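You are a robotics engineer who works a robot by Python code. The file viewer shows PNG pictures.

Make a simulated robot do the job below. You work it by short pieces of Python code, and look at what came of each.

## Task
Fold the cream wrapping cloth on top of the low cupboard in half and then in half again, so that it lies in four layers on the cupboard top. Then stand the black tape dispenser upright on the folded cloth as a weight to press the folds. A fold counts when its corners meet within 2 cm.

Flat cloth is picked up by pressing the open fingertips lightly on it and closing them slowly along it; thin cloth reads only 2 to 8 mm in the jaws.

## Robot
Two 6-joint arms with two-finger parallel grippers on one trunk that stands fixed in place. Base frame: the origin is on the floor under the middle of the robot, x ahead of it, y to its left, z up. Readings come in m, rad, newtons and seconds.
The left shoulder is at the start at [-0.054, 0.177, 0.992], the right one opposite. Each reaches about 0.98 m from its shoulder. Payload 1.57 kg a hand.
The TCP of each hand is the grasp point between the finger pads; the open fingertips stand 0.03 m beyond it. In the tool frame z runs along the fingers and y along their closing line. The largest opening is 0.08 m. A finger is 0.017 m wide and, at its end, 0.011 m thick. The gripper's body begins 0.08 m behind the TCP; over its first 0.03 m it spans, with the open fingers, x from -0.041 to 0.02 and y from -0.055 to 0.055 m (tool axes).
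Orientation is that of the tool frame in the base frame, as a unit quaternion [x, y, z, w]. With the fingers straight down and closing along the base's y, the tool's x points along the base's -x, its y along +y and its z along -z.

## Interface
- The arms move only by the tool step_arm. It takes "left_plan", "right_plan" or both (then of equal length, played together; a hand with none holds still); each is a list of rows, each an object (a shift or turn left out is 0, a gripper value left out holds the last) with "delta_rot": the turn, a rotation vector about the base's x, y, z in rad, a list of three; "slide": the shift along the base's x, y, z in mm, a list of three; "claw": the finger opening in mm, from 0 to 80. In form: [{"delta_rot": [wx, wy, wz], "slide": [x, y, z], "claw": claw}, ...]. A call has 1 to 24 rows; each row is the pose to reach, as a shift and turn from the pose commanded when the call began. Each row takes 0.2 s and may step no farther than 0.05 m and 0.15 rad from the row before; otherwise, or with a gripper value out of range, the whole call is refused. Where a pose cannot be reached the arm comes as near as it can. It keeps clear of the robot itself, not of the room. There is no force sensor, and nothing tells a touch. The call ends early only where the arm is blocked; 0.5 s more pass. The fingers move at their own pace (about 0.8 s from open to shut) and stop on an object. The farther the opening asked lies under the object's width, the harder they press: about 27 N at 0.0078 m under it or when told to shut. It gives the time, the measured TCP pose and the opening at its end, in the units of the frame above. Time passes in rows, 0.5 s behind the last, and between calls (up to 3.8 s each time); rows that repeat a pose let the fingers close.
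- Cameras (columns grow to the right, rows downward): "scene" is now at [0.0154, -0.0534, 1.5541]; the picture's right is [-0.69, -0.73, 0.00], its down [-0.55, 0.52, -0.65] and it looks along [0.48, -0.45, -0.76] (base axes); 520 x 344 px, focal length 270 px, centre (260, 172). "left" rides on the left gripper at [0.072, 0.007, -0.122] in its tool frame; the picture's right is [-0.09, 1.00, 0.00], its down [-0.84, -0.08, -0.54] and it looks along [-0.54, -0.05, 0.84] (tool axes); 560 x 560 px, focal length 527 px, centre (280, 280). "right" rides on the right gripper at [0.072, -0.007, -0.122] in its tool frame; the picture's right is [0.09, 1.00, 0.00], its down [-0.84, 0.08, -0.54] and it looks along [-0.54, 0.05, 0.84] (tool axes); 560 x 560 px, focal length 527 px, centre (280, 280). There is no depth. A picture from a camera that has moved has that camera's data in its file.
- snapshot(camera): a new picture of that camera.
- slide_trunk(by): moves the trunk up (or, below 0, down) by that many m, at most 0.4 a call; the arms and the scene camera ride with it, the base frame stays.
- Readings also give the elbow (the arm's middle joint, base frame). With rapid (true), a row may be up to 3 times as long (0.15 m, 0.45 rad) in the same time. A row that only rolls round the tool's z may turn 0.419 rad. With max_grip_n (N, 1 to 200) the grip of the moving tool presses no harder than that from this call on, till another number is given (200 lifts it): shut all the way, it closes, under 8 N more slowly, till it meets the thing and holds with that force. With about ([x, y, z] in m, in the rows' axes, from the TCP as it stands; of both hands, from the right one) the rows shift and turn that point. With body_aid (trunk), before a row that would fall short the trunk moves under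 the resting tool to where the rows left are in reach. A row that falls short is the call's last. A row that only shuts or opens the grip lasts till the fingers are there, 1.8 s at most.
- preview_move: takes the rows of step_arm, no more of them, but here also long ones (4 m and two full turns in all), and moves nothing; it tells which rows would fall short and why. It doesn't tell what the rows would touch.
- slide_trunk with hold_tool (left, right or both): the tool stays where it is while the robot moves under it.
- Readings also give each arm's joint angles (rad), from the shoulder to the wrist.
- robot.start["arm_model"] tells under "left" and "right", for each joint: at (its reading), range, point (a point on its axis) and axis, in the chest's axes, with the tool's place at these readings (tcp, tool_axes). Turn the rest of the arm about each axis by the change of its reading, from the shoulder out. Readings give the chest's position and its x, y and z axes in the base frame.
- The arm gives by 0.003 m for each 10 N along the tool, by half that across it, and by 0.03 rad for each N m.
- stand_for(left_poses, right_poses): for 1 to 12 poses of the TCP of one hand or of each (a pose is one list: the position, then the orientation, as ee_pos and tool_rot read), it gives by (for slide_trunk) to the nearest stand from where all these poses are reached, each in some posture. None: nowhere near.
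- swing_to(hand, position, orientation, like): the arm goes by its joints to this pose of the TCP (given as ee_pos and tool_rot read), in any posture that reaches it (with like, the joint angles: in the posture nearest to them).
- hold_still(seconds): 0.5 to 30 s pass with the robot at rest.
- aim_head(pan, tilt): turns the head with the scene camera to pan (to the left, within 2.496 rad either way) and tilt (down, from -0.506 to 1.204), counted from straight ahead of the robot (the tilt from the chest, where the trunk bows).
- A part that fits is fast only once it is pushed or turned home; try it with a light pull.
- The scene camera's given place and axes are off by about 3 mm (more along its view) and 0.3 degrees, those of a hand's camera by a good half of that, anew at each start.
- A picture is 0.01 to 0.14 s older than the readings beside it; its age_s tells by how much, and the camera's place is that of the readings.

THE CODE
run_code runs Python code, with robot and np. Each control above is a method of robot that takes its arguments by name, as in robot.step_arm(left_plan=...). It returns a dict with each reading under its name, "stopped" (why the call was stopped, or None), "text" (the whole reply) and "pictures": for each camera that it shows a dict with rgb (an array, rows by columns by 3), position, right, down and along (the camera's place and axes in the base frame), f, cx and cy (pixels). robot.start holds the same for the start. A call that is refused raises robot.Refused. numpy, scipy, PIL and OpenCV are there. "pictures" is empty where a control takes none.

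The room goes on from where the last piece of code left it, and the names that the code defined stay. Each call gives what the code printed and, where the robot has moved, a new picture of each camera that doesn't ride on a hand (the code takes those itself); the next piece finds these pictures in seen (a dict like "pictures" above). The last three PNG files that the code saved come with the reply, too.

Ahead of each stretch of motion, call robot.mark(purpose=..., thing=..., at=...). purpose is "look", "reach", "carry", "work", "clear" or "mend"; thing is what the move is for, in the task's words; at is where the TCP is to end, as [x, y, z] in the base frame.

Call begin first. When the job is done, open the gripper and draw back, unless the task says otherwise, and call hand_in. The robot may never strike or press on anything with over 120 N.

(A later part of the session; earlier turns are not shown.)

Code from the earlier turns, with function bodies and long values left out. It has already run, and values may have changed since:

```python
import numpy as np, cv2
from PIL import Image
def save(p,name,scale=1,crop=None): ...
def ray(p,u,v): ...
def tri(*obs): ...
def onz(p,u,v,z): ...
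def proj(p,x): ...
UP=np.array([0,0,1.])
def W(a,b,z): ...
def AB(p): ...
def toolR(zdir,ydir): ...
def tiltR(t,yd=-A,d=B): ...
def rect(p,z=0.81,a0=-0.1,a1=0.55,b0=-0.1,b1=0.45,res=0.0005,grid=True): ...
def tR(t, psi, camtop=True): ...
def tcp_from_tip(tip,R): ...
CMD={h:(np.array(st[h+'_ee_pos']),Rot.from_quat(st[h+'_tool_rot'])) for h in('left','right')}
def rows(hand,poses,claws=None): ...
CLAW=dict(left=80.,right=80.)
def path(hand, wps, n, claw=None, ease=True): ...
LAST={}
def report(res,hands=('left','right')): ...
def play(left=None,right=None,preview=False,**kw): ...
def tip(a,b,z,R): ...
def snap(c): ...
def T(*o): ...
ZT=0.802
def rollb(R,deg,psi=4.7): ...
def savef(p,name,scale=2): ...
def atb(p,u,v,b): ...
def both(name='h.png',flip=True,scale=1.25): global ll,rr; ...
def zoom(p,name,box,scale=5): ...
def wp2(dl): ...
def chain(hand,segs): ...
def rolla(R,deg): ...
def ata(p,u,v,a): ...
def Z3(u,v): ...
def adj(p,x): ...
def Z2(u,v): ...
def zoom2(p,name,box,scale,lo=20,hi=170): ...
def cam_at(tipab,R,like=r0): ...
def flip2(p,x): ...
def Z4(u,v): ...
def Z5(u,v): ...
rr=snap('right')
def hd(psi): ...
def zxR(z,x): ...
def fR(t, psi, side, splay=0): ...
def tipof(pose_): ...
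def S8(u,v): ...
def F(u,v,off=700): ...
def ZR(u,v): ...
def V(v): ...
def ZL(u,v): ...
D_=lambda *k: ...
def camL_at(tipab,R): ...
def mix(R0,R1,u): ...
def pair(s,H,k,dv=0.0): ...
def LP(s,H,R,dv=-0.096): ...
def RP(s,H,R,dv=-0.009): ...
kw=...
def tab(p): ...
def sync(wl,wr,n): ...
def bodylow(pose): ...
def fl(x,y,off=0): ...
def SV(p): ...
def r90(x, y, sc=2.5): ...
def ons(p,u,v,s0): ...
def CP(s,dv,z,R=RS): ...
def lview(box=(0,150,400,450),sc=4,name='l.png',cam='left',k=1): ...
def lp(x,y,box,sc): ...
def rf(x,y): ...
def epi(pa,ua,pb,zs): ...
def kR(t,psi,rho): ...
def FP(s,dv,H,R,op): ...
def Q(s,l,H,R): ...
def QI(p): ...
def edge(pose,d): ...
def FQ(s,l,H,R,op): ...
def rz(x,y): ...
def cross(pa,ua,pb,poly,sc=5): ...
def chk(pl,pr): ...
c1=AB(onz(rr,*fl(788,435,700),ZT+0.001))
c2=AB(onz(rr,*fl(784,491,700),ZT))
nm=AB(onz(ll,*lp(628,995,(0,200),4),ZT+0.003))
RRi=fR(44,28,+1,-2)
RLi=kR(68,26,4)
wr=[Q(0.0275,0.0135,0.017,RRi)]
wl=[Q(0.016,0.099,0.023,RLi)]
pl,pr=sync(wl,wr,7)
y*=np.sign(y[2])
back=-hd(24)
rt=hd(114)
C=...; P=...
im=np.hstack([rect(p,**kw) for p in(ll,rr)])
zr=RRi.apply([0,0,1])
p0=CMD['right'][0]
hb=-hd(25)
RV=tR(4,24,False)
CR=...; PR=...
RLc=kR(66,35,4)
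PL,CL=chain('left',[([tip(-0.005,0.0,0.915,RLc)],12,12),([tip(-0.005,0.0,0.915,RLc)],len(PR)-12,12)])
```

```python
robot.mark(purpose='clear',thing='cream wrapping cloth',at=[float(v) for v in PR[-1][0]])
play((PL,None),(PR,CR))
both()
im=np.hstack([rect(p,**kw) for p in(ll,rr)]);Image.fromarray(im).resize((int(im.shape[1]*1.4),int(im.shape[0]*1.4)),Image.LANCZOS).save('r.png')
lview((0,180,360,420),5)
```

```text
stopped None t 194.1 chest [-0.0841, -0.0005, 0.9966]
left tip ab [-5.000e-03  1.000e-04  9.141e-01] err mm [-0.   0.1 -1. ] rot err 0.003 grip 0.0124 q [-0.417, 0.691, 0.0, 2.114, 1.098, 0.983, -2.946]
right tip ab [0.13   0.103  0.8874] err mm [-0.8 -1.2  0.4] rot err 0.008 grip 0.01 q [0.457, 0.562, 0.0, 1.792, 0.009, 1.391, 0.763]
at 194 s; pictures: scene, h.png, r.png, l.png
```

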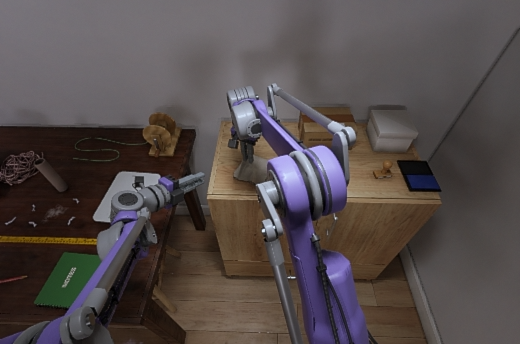

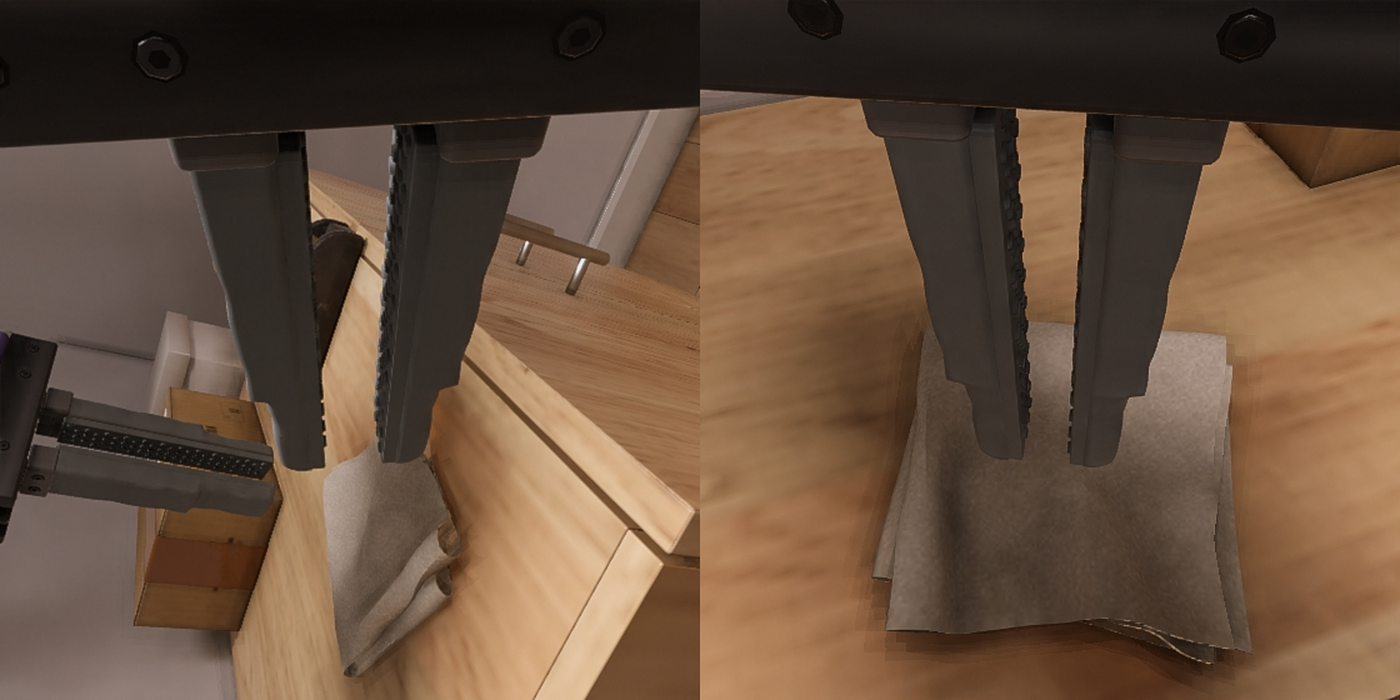

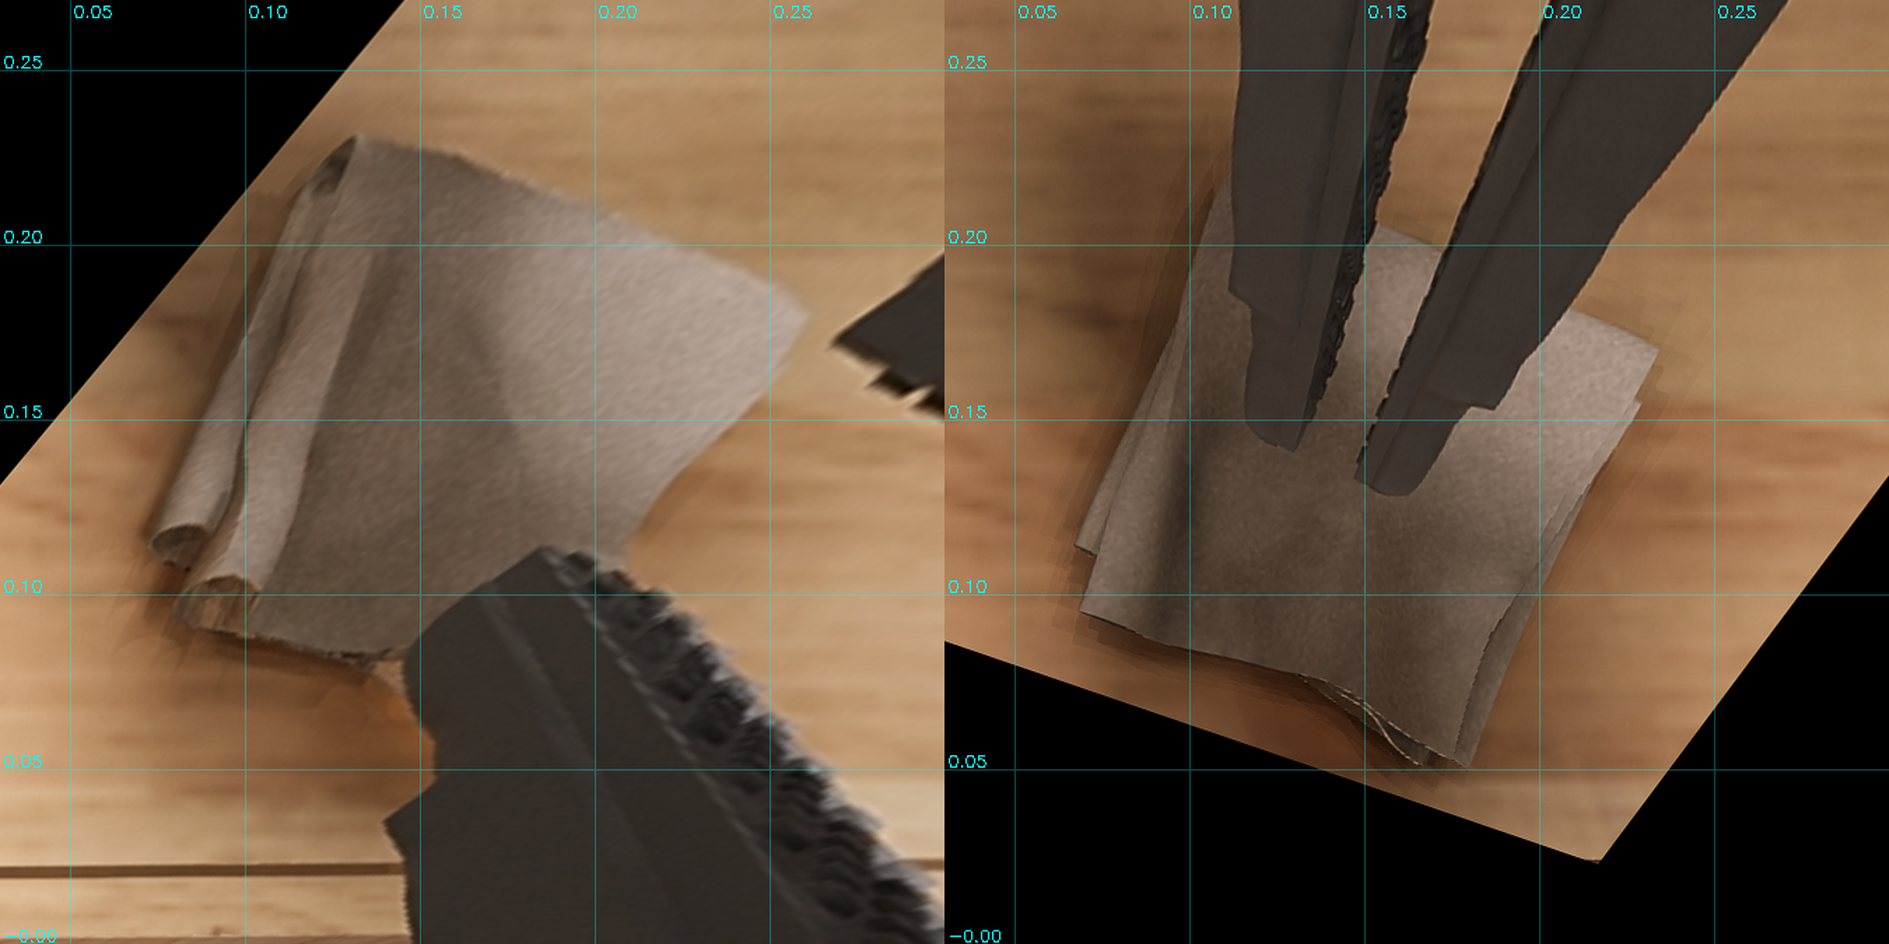

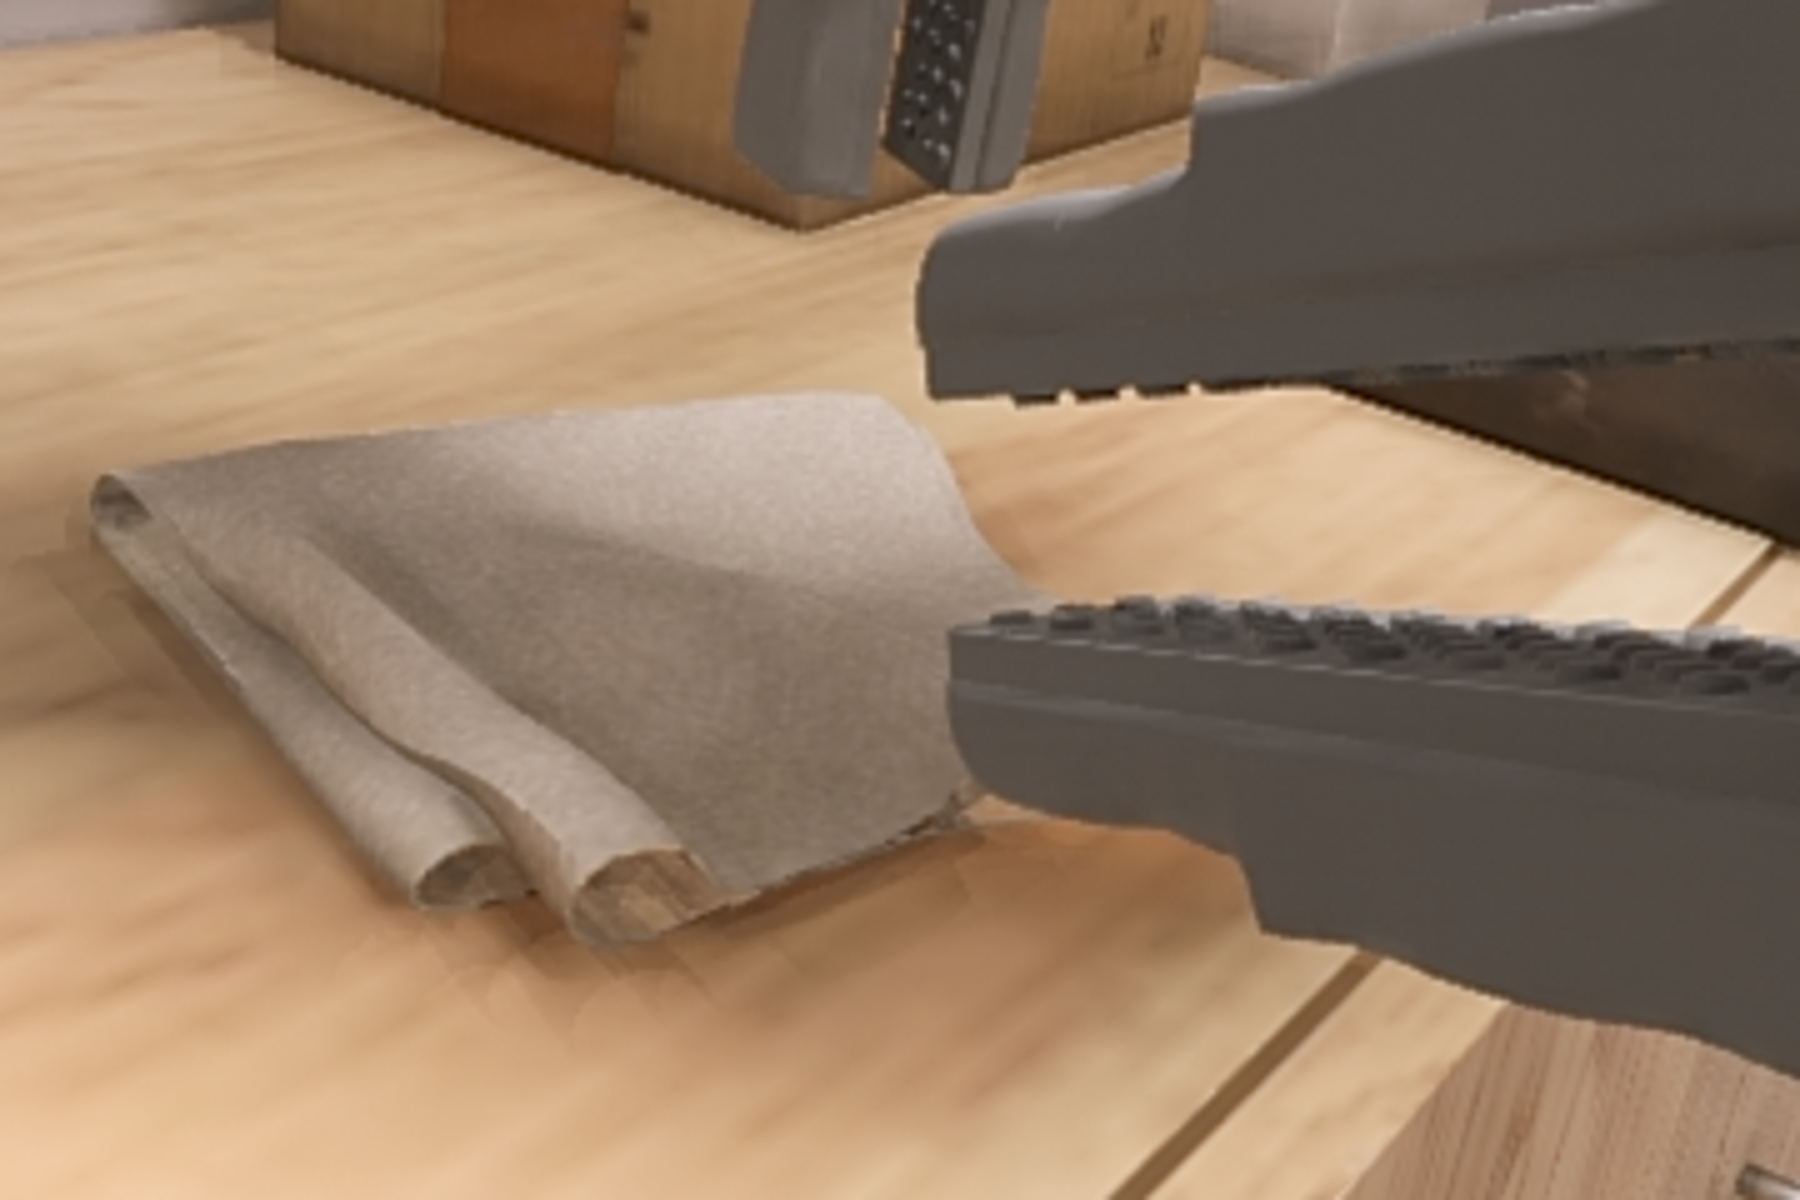

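```python
rrJ=rr;llJ=ll
zoom2('right','z1.png',(120,420,200,520),12,20,170)
zoom2('right','z2.png',(340,460,460,545),12,20,170)
zoom2('right','z3.png',(150,230,460,330),5,20,190)
```

```text
at 194 s; pictures: z1.png, z2.png, z3.png
```

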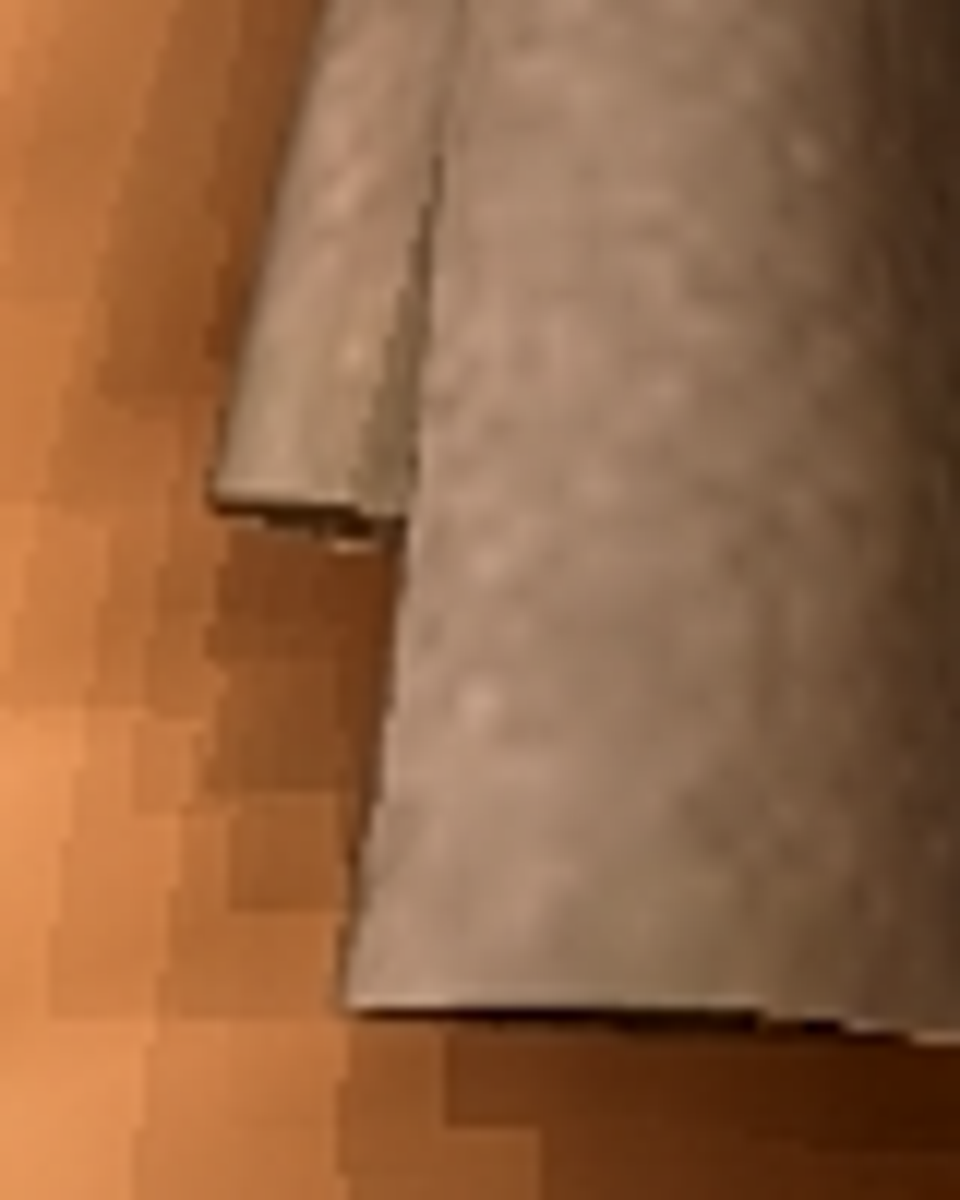

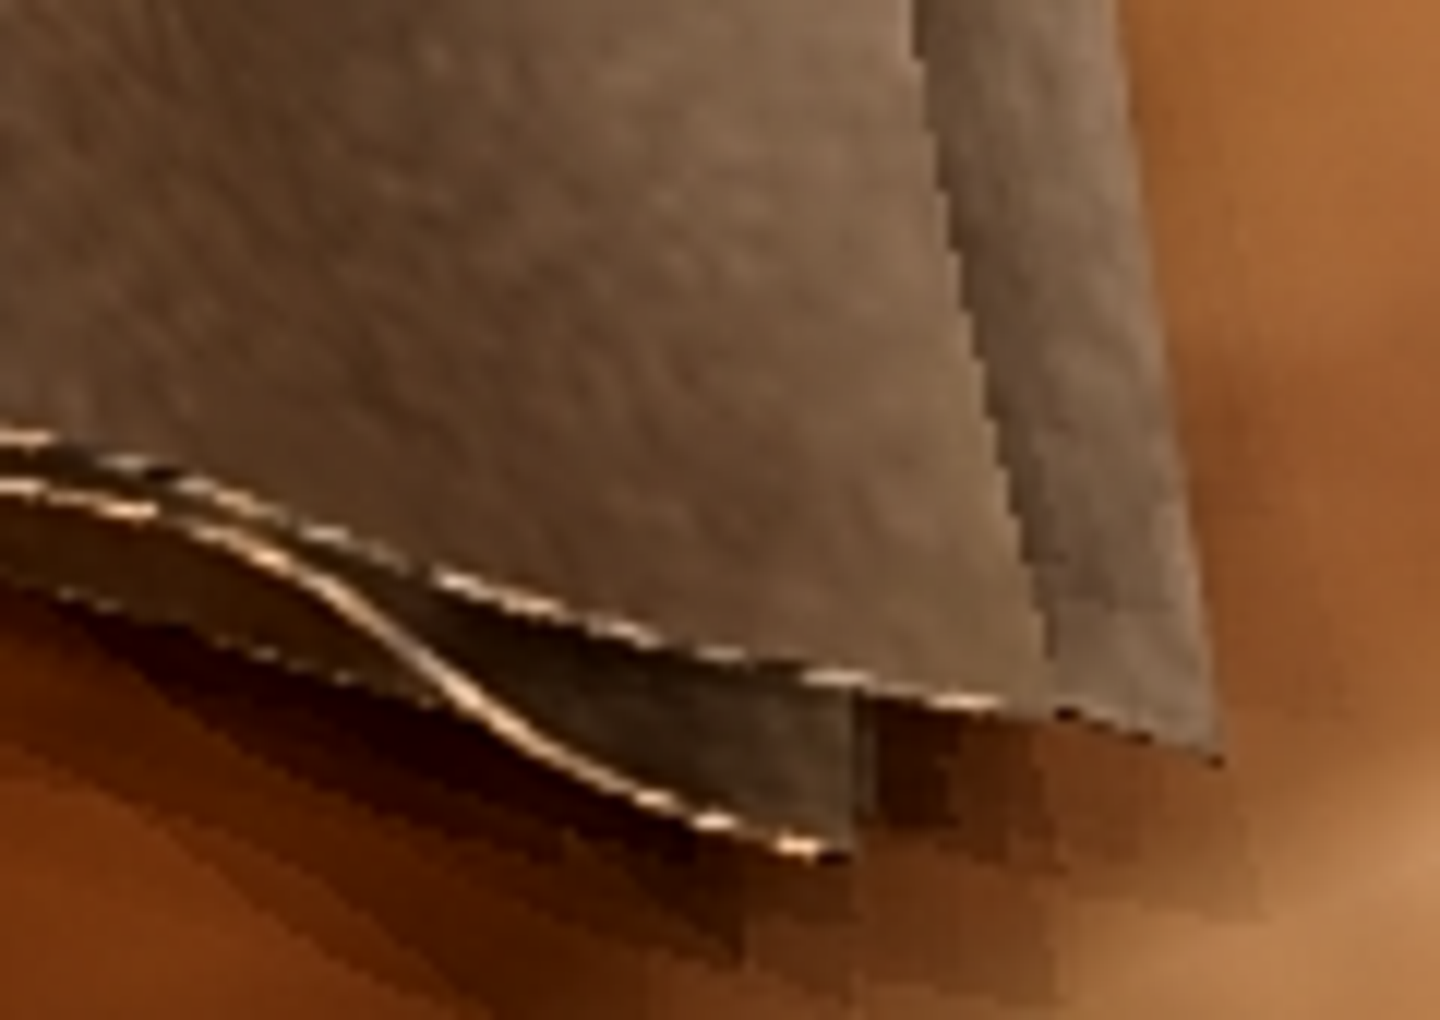

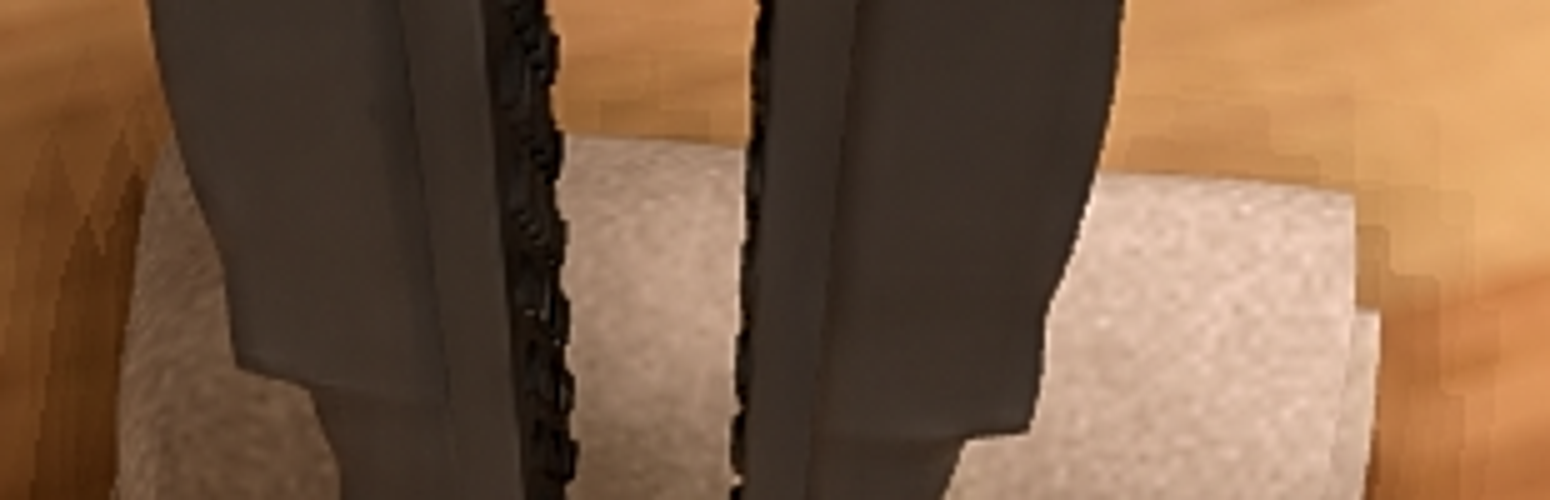

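```python
import inspect
both()
sc=snap('scene')
save(sc['rgb'],'s.png') if False else None
from PIL import Image
Image.fromarray(sc['rgb']).resize((1560,1032),Image.LANCZOS).save('s.png')
print(CMD,CLAW)
```

```text
{'left': (array([ 0.52804424, -0.26046468,  0.92720181]), Rotation.from_matrix(array([[ 0.97920832,  0.13574951,  0.15074196],
                            [ 0.19258781, -0.38866413, -0.90102726],
                            [-0.06372601,  0.91132446, -0.40672685]]))), 'right': (array([ 0.50805642, -0.4548312 ,  0.91692692]), Rotation.from_matrix(array([[-3.49315619e-01,  9.36686665e-01,  2.44272323e-02],
                            [ 9.34404812e-01,  3.50168662e-01, -6.53418346e-02],
                            [-6.97584764e-02, -2.77555756e-17, -9.97563910e-01]])))} {'left': np.float64(12.0), 'right': np.float64(8.0)}
at 194 s; pictures: h.png, s.png
```

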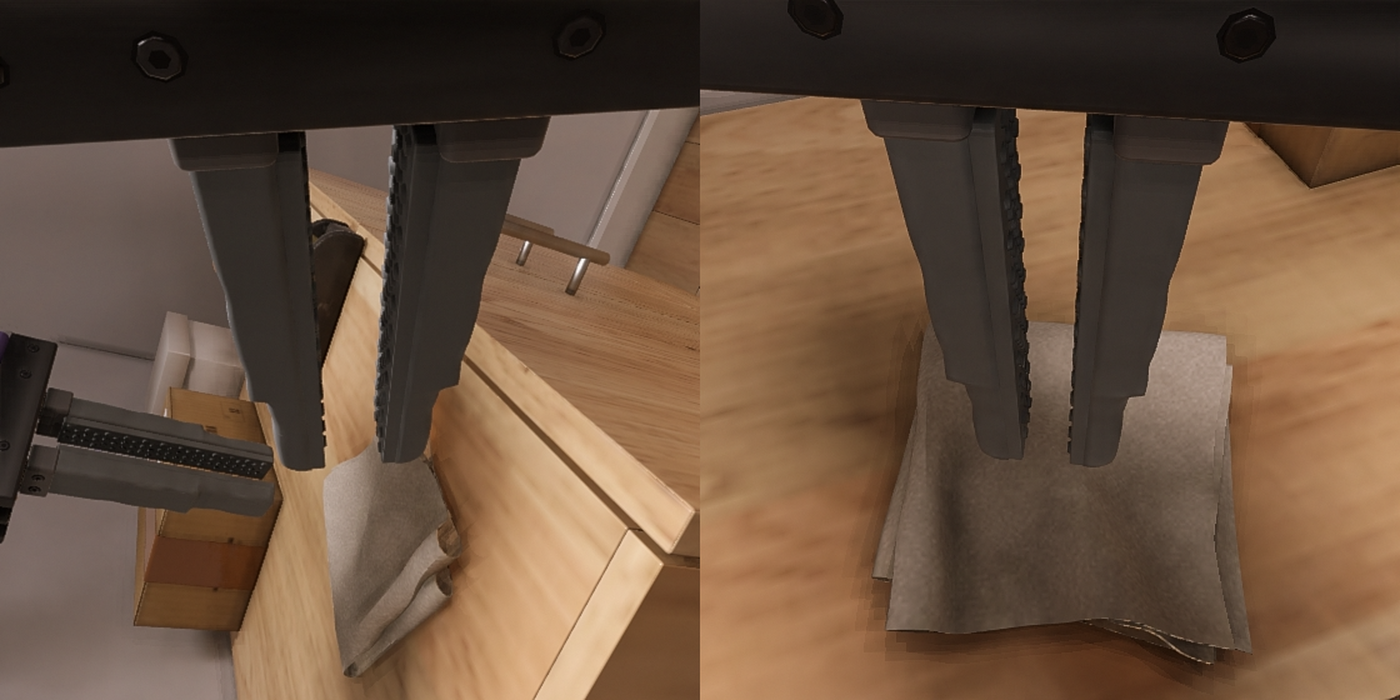

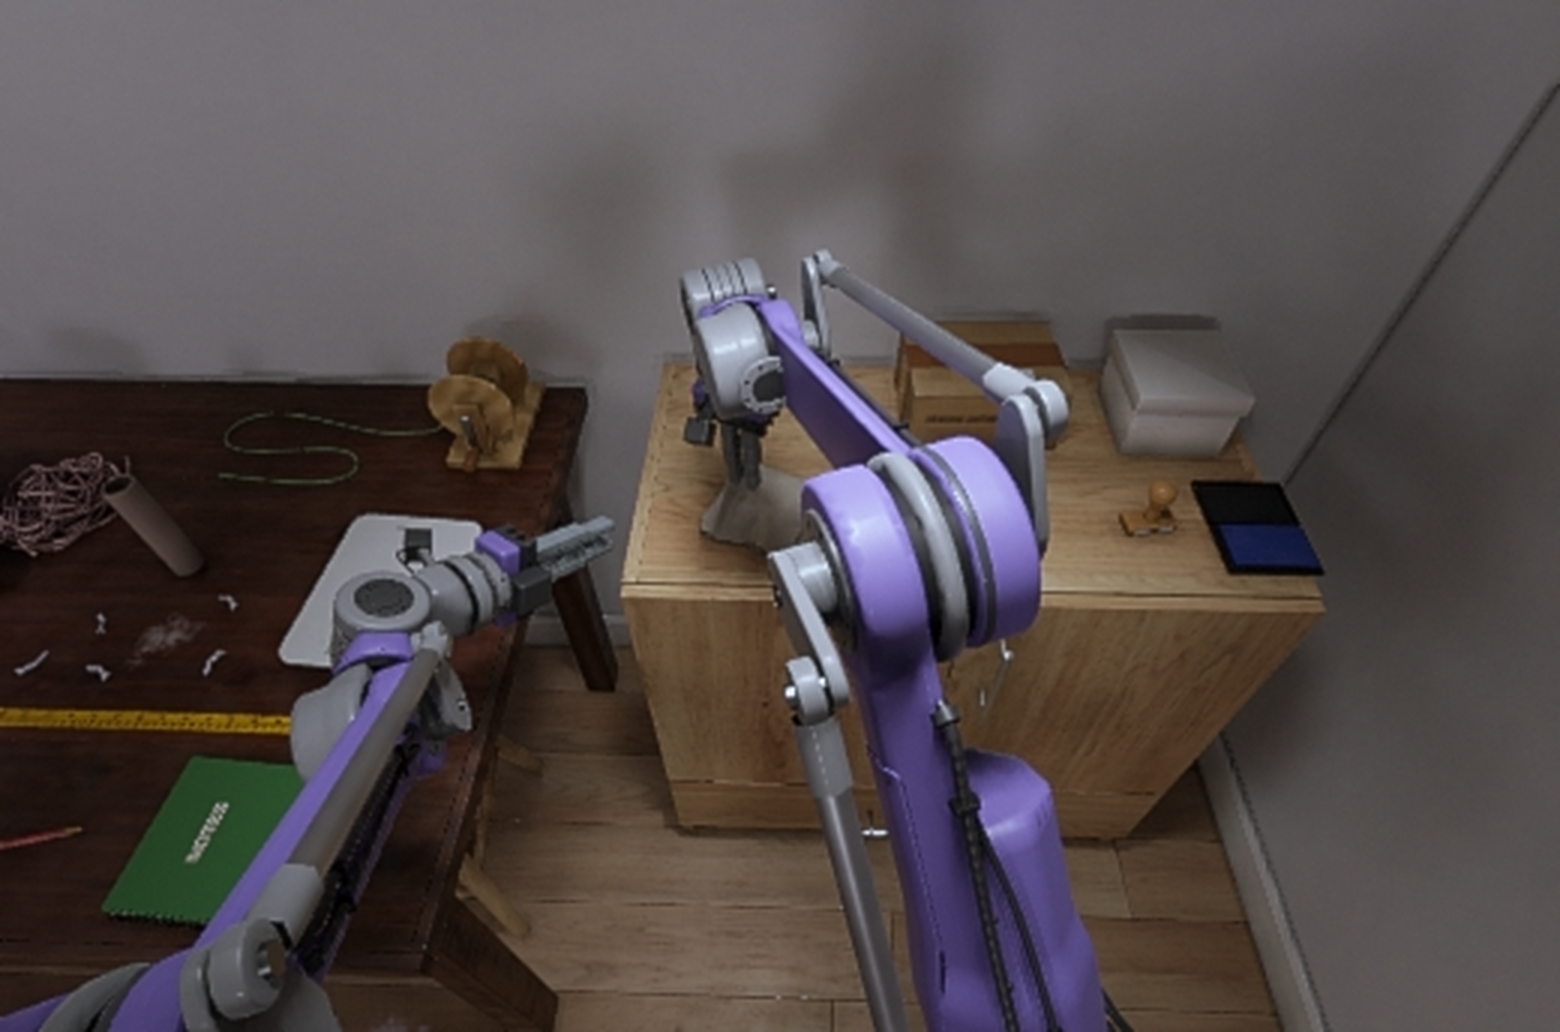

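```python
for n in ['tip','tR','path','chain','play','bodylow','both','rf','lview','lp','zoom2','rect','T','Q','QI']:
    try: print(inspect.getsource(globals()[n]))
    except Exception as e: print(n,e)
lview((180,0,460,280),4.5,'l.png')
im=Image.fromarray(rr['rgb'][::-1,::-1]).crop((110,230,470,560)).resize((1440,1320),Image.LANCZOS); im.save('r.png')
```

```text
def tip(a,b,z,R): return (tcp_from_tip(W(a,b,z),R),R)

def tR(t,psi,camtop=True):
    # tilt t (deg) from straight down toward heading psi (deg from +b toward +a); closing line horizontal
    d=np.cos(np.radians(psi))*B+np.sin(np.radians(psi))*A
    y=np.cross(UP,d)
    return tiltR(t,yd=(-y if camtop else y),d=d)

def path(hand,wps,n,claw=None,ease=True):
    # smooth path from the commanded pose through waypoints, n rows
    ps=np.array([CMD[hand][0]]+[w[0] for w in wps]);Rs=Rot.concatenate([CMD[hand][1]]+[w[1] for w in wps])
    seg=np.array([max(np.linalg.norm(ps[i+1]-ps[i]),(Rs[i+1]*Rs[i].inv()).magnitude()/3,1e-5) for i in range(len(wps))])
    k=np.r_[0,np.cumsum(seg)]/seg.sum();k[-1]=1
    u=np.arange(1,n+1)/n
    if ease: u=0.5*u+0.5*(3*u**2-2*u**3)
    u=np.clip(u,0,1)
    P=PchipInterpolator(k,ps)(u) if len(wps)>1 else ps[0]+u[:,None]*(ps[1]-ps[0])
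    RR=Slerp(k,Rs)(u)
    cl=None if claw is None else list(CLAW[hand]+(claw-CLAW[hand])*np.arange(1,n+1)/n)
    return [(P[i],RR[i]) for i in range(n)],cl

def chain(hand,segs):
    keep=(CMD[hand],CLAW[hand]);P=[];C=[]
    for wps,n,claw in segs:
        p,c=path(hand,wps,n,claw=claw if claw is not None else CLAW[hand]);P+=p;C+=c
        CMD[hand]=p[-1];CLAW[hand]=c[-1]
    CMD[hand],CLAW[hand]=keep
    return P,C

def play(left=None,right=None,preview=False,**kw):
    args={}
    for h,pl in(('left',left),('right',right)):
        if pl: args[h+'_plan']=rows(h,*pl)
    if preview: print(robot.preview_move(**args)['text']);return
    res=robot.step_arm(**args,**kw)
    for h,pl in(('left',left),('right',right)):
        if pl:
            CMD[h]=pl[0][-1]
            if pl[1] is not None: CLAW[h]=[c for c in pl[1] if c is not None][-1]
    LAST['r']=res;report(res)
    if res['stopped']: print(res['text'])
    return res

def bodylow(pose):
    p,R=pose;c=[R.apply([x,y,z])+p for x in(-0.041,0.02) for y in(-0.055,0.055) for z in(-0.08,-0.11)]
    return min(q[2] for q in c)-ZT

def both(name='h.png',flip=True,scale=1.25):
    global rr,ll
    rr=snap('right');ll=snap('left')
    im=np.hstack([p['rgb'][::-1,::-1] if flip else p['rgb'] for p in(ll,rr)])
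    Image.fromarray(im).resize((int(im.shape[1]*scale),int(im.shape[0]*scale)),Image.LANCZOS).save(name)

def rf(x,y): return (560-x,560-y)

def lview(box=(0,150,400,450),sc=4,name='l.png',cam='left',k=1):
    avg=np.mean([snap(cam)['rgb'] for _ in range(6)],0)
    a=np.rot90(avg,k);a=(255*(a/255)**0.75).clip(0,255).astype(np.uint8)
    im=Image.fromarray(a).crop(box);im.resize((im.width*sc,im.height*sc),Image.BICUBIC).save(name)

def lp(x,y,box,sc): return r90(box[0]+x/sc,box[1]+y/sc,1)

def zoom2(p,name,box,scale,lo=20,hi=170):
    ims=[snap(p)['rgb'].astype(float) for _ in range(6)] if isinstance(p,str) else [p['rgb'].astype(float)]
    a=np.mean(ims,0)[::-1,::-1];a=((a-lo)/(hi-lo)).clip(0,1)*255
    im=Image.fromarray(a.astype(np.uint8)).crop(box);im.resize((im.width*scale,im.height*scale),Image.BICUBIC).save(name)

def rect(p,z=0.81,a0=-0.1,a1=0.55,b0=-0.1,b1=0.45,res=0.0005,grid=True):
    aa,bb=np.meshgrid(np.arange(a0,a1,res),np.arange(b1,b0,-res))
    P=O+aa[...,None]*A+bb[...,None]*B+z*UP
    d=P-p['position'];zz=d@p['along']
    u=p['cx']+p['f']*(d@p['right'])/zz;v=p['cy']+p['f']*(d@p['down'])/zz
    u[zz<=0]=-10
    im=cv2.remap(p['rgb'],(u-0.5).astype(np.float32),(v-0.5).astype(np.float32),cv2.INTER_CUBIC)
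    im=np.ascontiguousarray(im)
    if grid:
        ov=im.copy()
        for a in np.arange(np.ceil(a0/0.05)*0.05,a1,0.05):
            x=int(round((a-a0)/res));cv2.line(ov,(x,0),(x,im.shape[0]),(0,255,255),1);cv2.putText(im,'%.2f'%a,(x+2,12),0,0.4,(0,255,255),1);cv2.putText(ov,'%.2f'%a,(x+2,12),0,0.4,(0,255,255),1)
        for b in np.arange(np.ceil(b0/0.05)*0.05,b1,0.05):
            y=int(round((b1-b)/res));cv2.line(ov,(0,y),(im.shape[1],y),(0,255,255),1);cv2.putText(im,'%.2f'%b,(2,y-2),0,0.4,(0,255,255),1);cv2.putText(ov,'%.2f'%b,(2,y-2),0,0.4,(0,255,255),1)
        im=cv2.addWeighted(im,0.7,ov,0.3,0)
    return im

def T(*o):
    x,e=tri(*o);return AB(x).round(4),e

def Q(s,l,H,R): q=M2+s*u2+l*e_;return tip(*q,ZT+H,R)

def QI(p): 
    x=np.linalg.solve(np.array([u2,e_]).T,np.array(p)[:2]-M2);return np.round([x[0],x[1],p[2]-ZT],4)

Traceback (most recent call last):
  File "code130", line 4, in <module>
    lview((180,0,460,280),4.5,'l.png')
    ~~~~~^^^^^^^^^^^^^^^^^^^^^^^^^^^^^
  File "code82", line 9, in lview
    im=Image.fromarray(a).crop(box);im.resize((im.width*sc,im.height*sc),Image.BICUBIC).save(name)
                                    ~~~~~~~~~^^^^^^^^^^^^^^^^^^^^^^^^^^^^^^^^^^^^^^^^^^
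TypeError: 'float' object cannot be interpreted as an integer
at 194 s; pictures: none, as the robot has not moved
```

```python
BOX=(0,170,260,400)
lview(BOX,6,'l.png')
im=Image.fromarray(rr['rgb'][::-1,::-1]).crop((110,230,470,560)).resize((1440,1320),Image.LANCZOS); im.save('r.png')
```

```text
at 194 s; pictures: l.png, r.png
```

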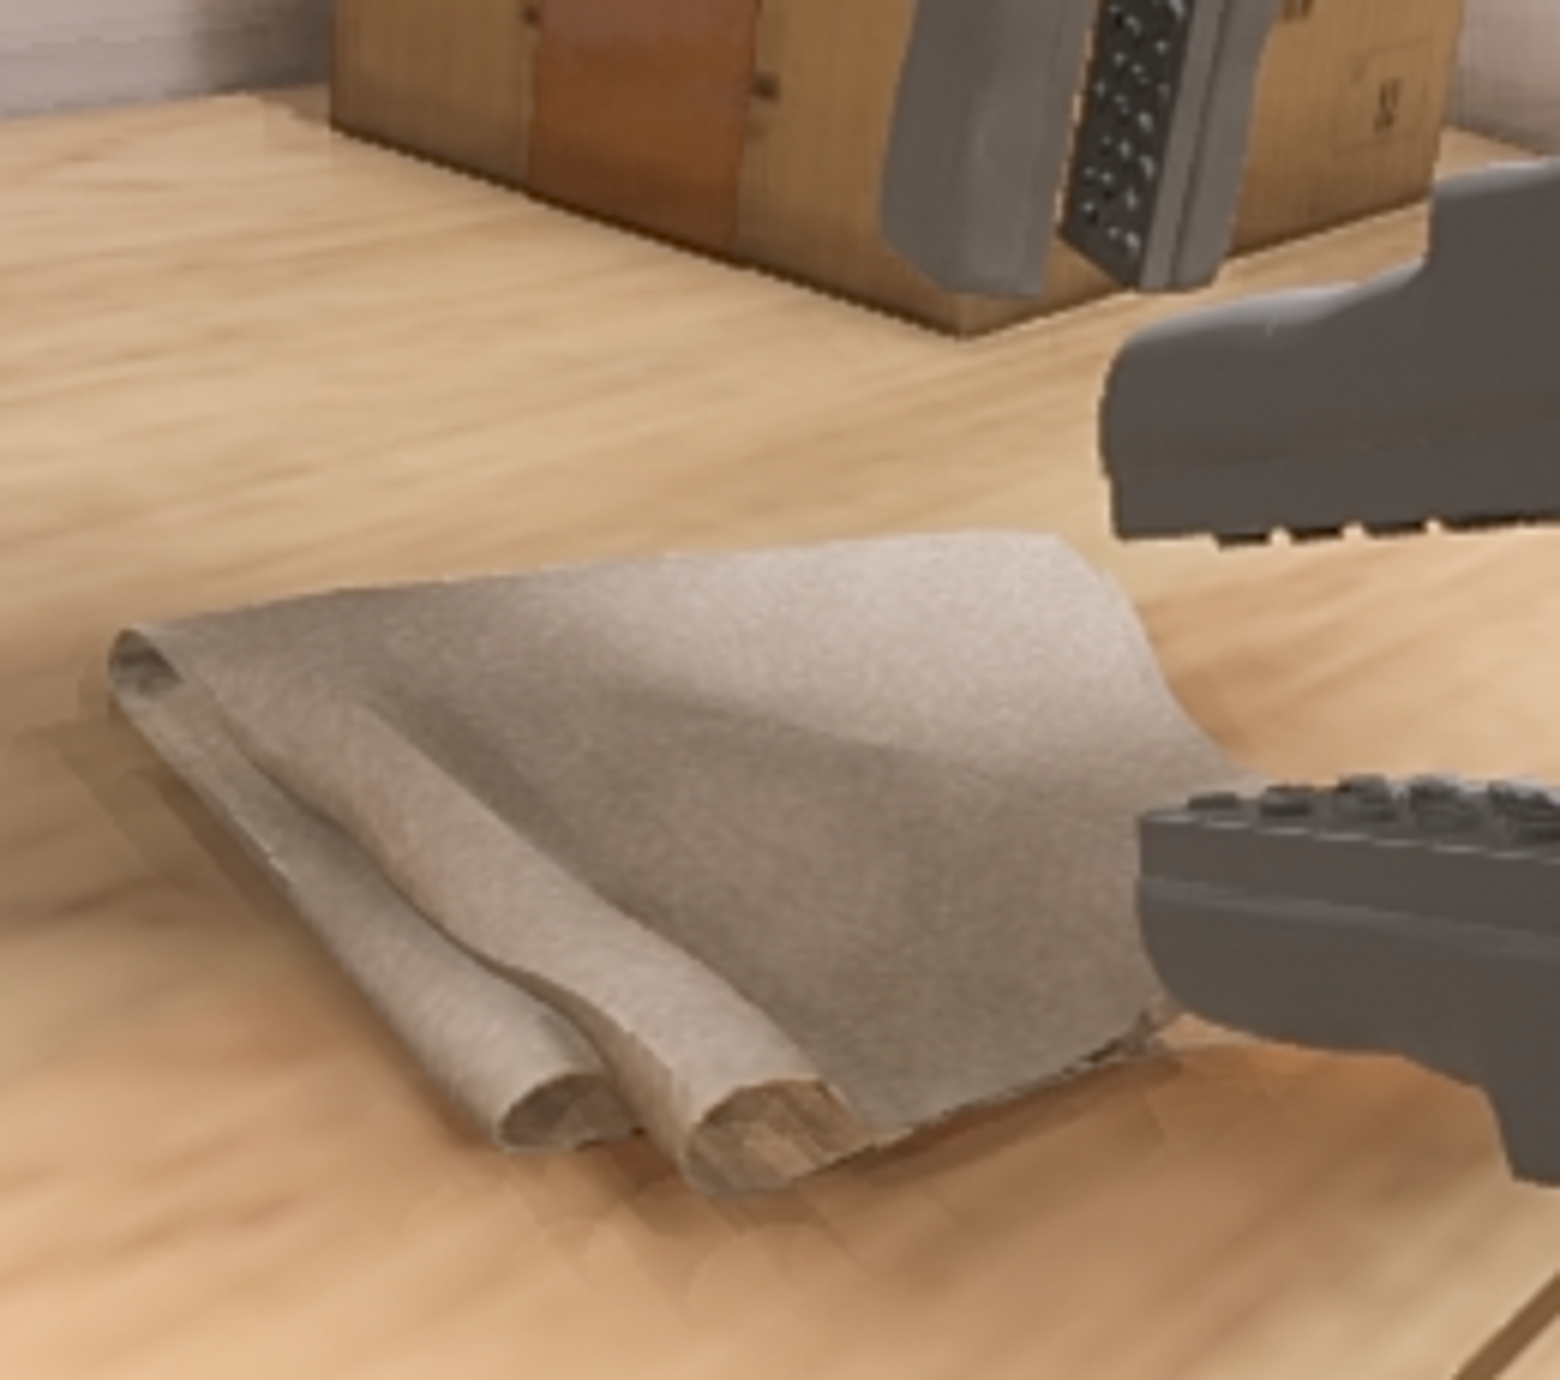

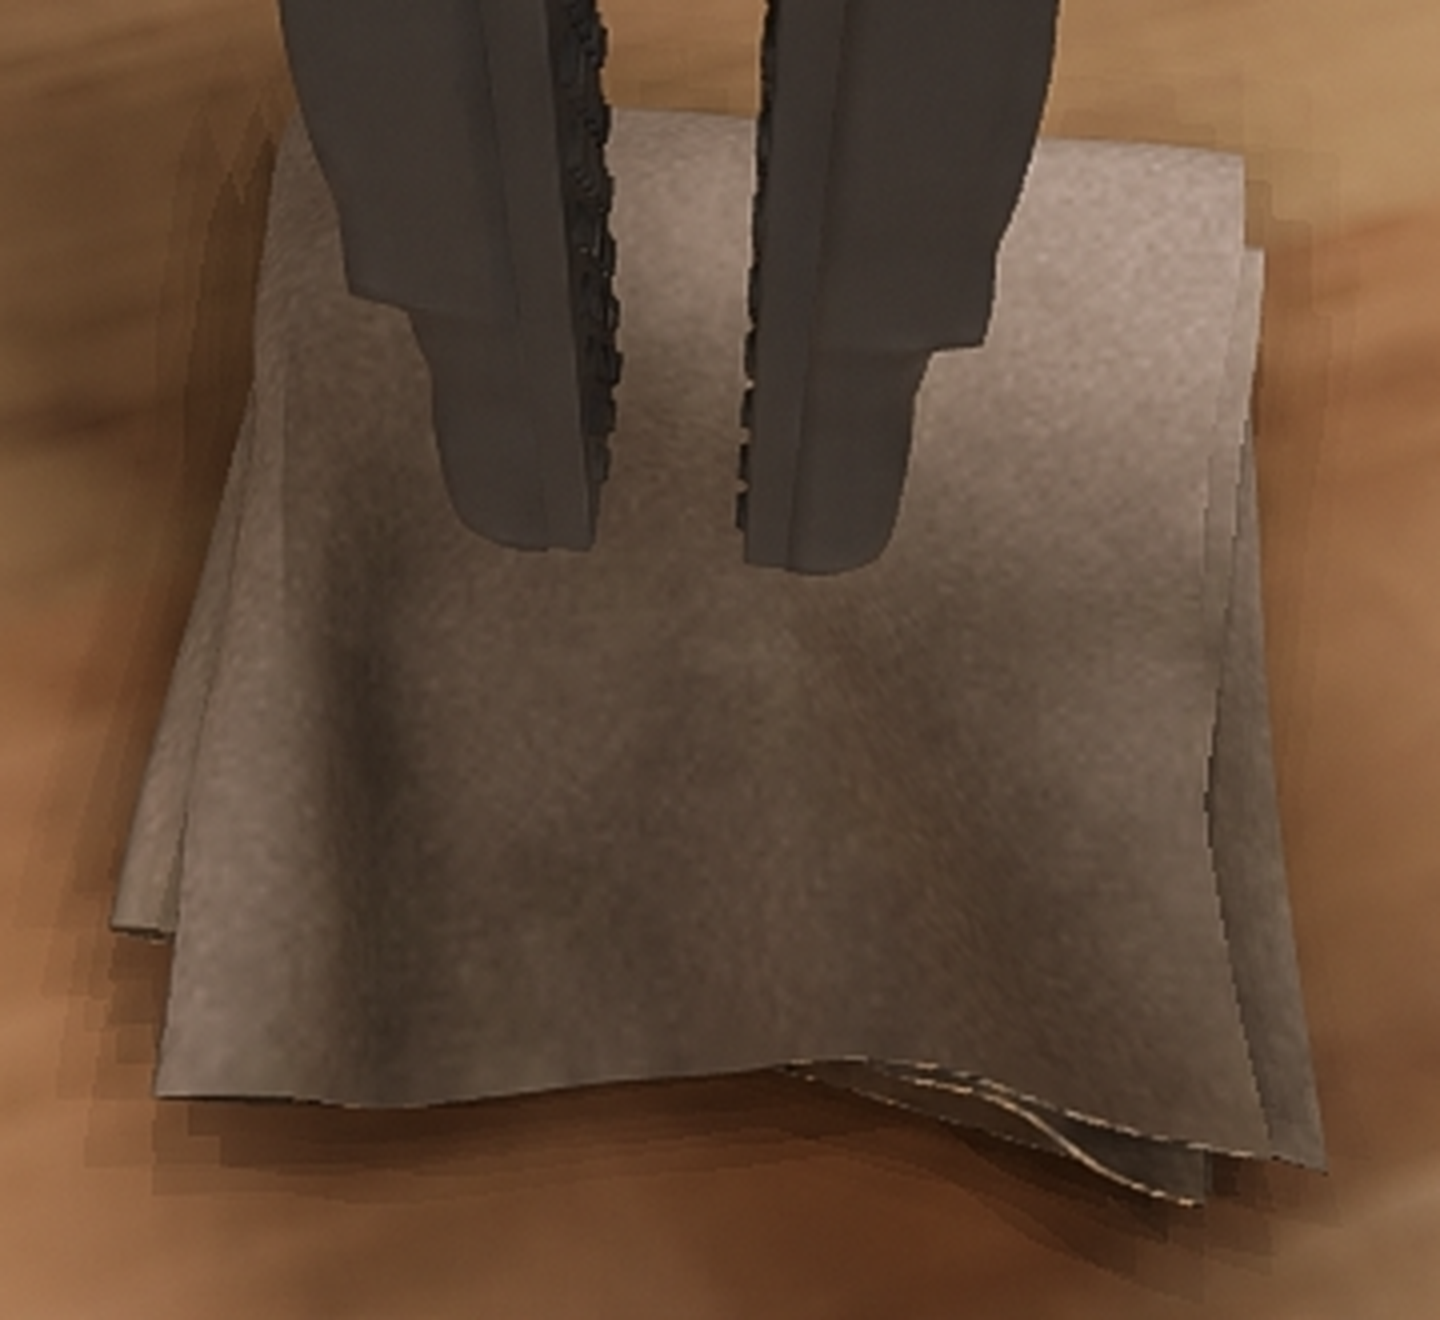

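```python
R18=tR(17,23,False)
g=Q(0.100,0.106,0.022,R18)
pl=path('right',[Q(0.075,0.092,0.055,mix(RV,R18,0.75) if False else tR(14,23.3,False)),g],8,claw=8)
play(right=pl,preview=True)
print(tab(g),bodylow(g))
# height of the loop from the left camera, on the plane l=0.122
def onl(p,uv,l):
    x0=onz(p,*uv,0.80);x1=onz(p,*uv,0.83)
    q0=QI(AB(x0));q1=QI(AB(x1));k=(l-q0[1])/(q1[1]-q0[1]);return (q0+k*(q1-q0)).round(4)
for nm,xy in dict(apex=(132,630),base=(115,700),FMtop=(705,1110),NMtop=(510,1105)).items():
    uv=lp(*xy,BOX,6);print(nm,[onl(ll,uv,l) for l in(0.116,0.122,0.128)])
```

```text
every row is in reach
[0.12111055 0.19520734 0.824     ] 0.12134567536609109
apex [array([0.1188, 0.116 , 0.0086]), array([0.1014, 0.122 , 0.0162]), array([0.0841, 0.128 , 0.0238])]
base [array([ 0.1234,  0.116 , -0.0027]), array([0.1058, 0.122 , 0.0054]), array([0.0882, 0.128 , 0.0135])]
FMtop [array([-0.0241,  0.116 ,  0.0207]), array([-0.035 ,  0.122 ,  0.0278]), array([-0.046 ,  0.128 ,  0.0348])]
NMtop [array([0.0131, 0.116 , 0.0007]), array([0.0005, 0.122 , 0.0086]), array([-0.0121,  0.128 ,  0.0166])]
at 194 s; pictures: scene
```

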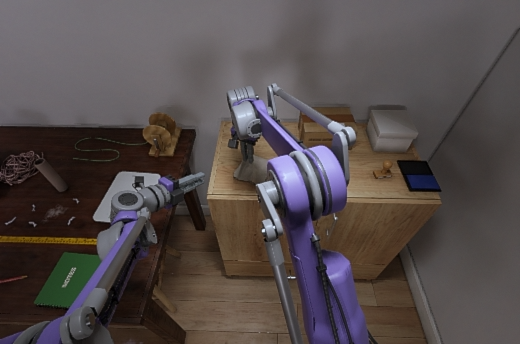

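```python
g=Q(0.104,0.104,0.020,R18)
robot.mark(purpose='reach',thing='cream wrapping cloth',at=list(map(float,g[0])))
pl=path('right',[Q(0.078,0.090,0.055,tR(14,23.3,False)),g],8,claw=8)
play(right=pl)
both();lview(BOX,6,'l.png')
print(QI(tab((np.array(LAST['r']['right_ee_pos']) if 'right_ee_pos' in LAST['r'] else CMD['right'][0],R18))))
```

```text
stopped None t 196.2 chest [-0.0843, -0.0004, 0.9966]
left tip ab [-0.0049  0.      0.9142] err mm [ 0.1 -0.  -0.9] rot err 0.003 grip 0.0124 q [-0.417, 0.691, 0.0, 2.114, 1.098, 0.983, -2.946]
right tip ab [0.1241 0.1962 0.8214] err mm [-0.3 -1.6 -0.6] rot err 0.004 grip 0.01 q [0.436, 0.801, 0.0, 1.841, -0.152, 1.234, 0.806]
[0.1024 0.1037 0.0194]
at 196 s; pictures: scene, h.png, l.png
```

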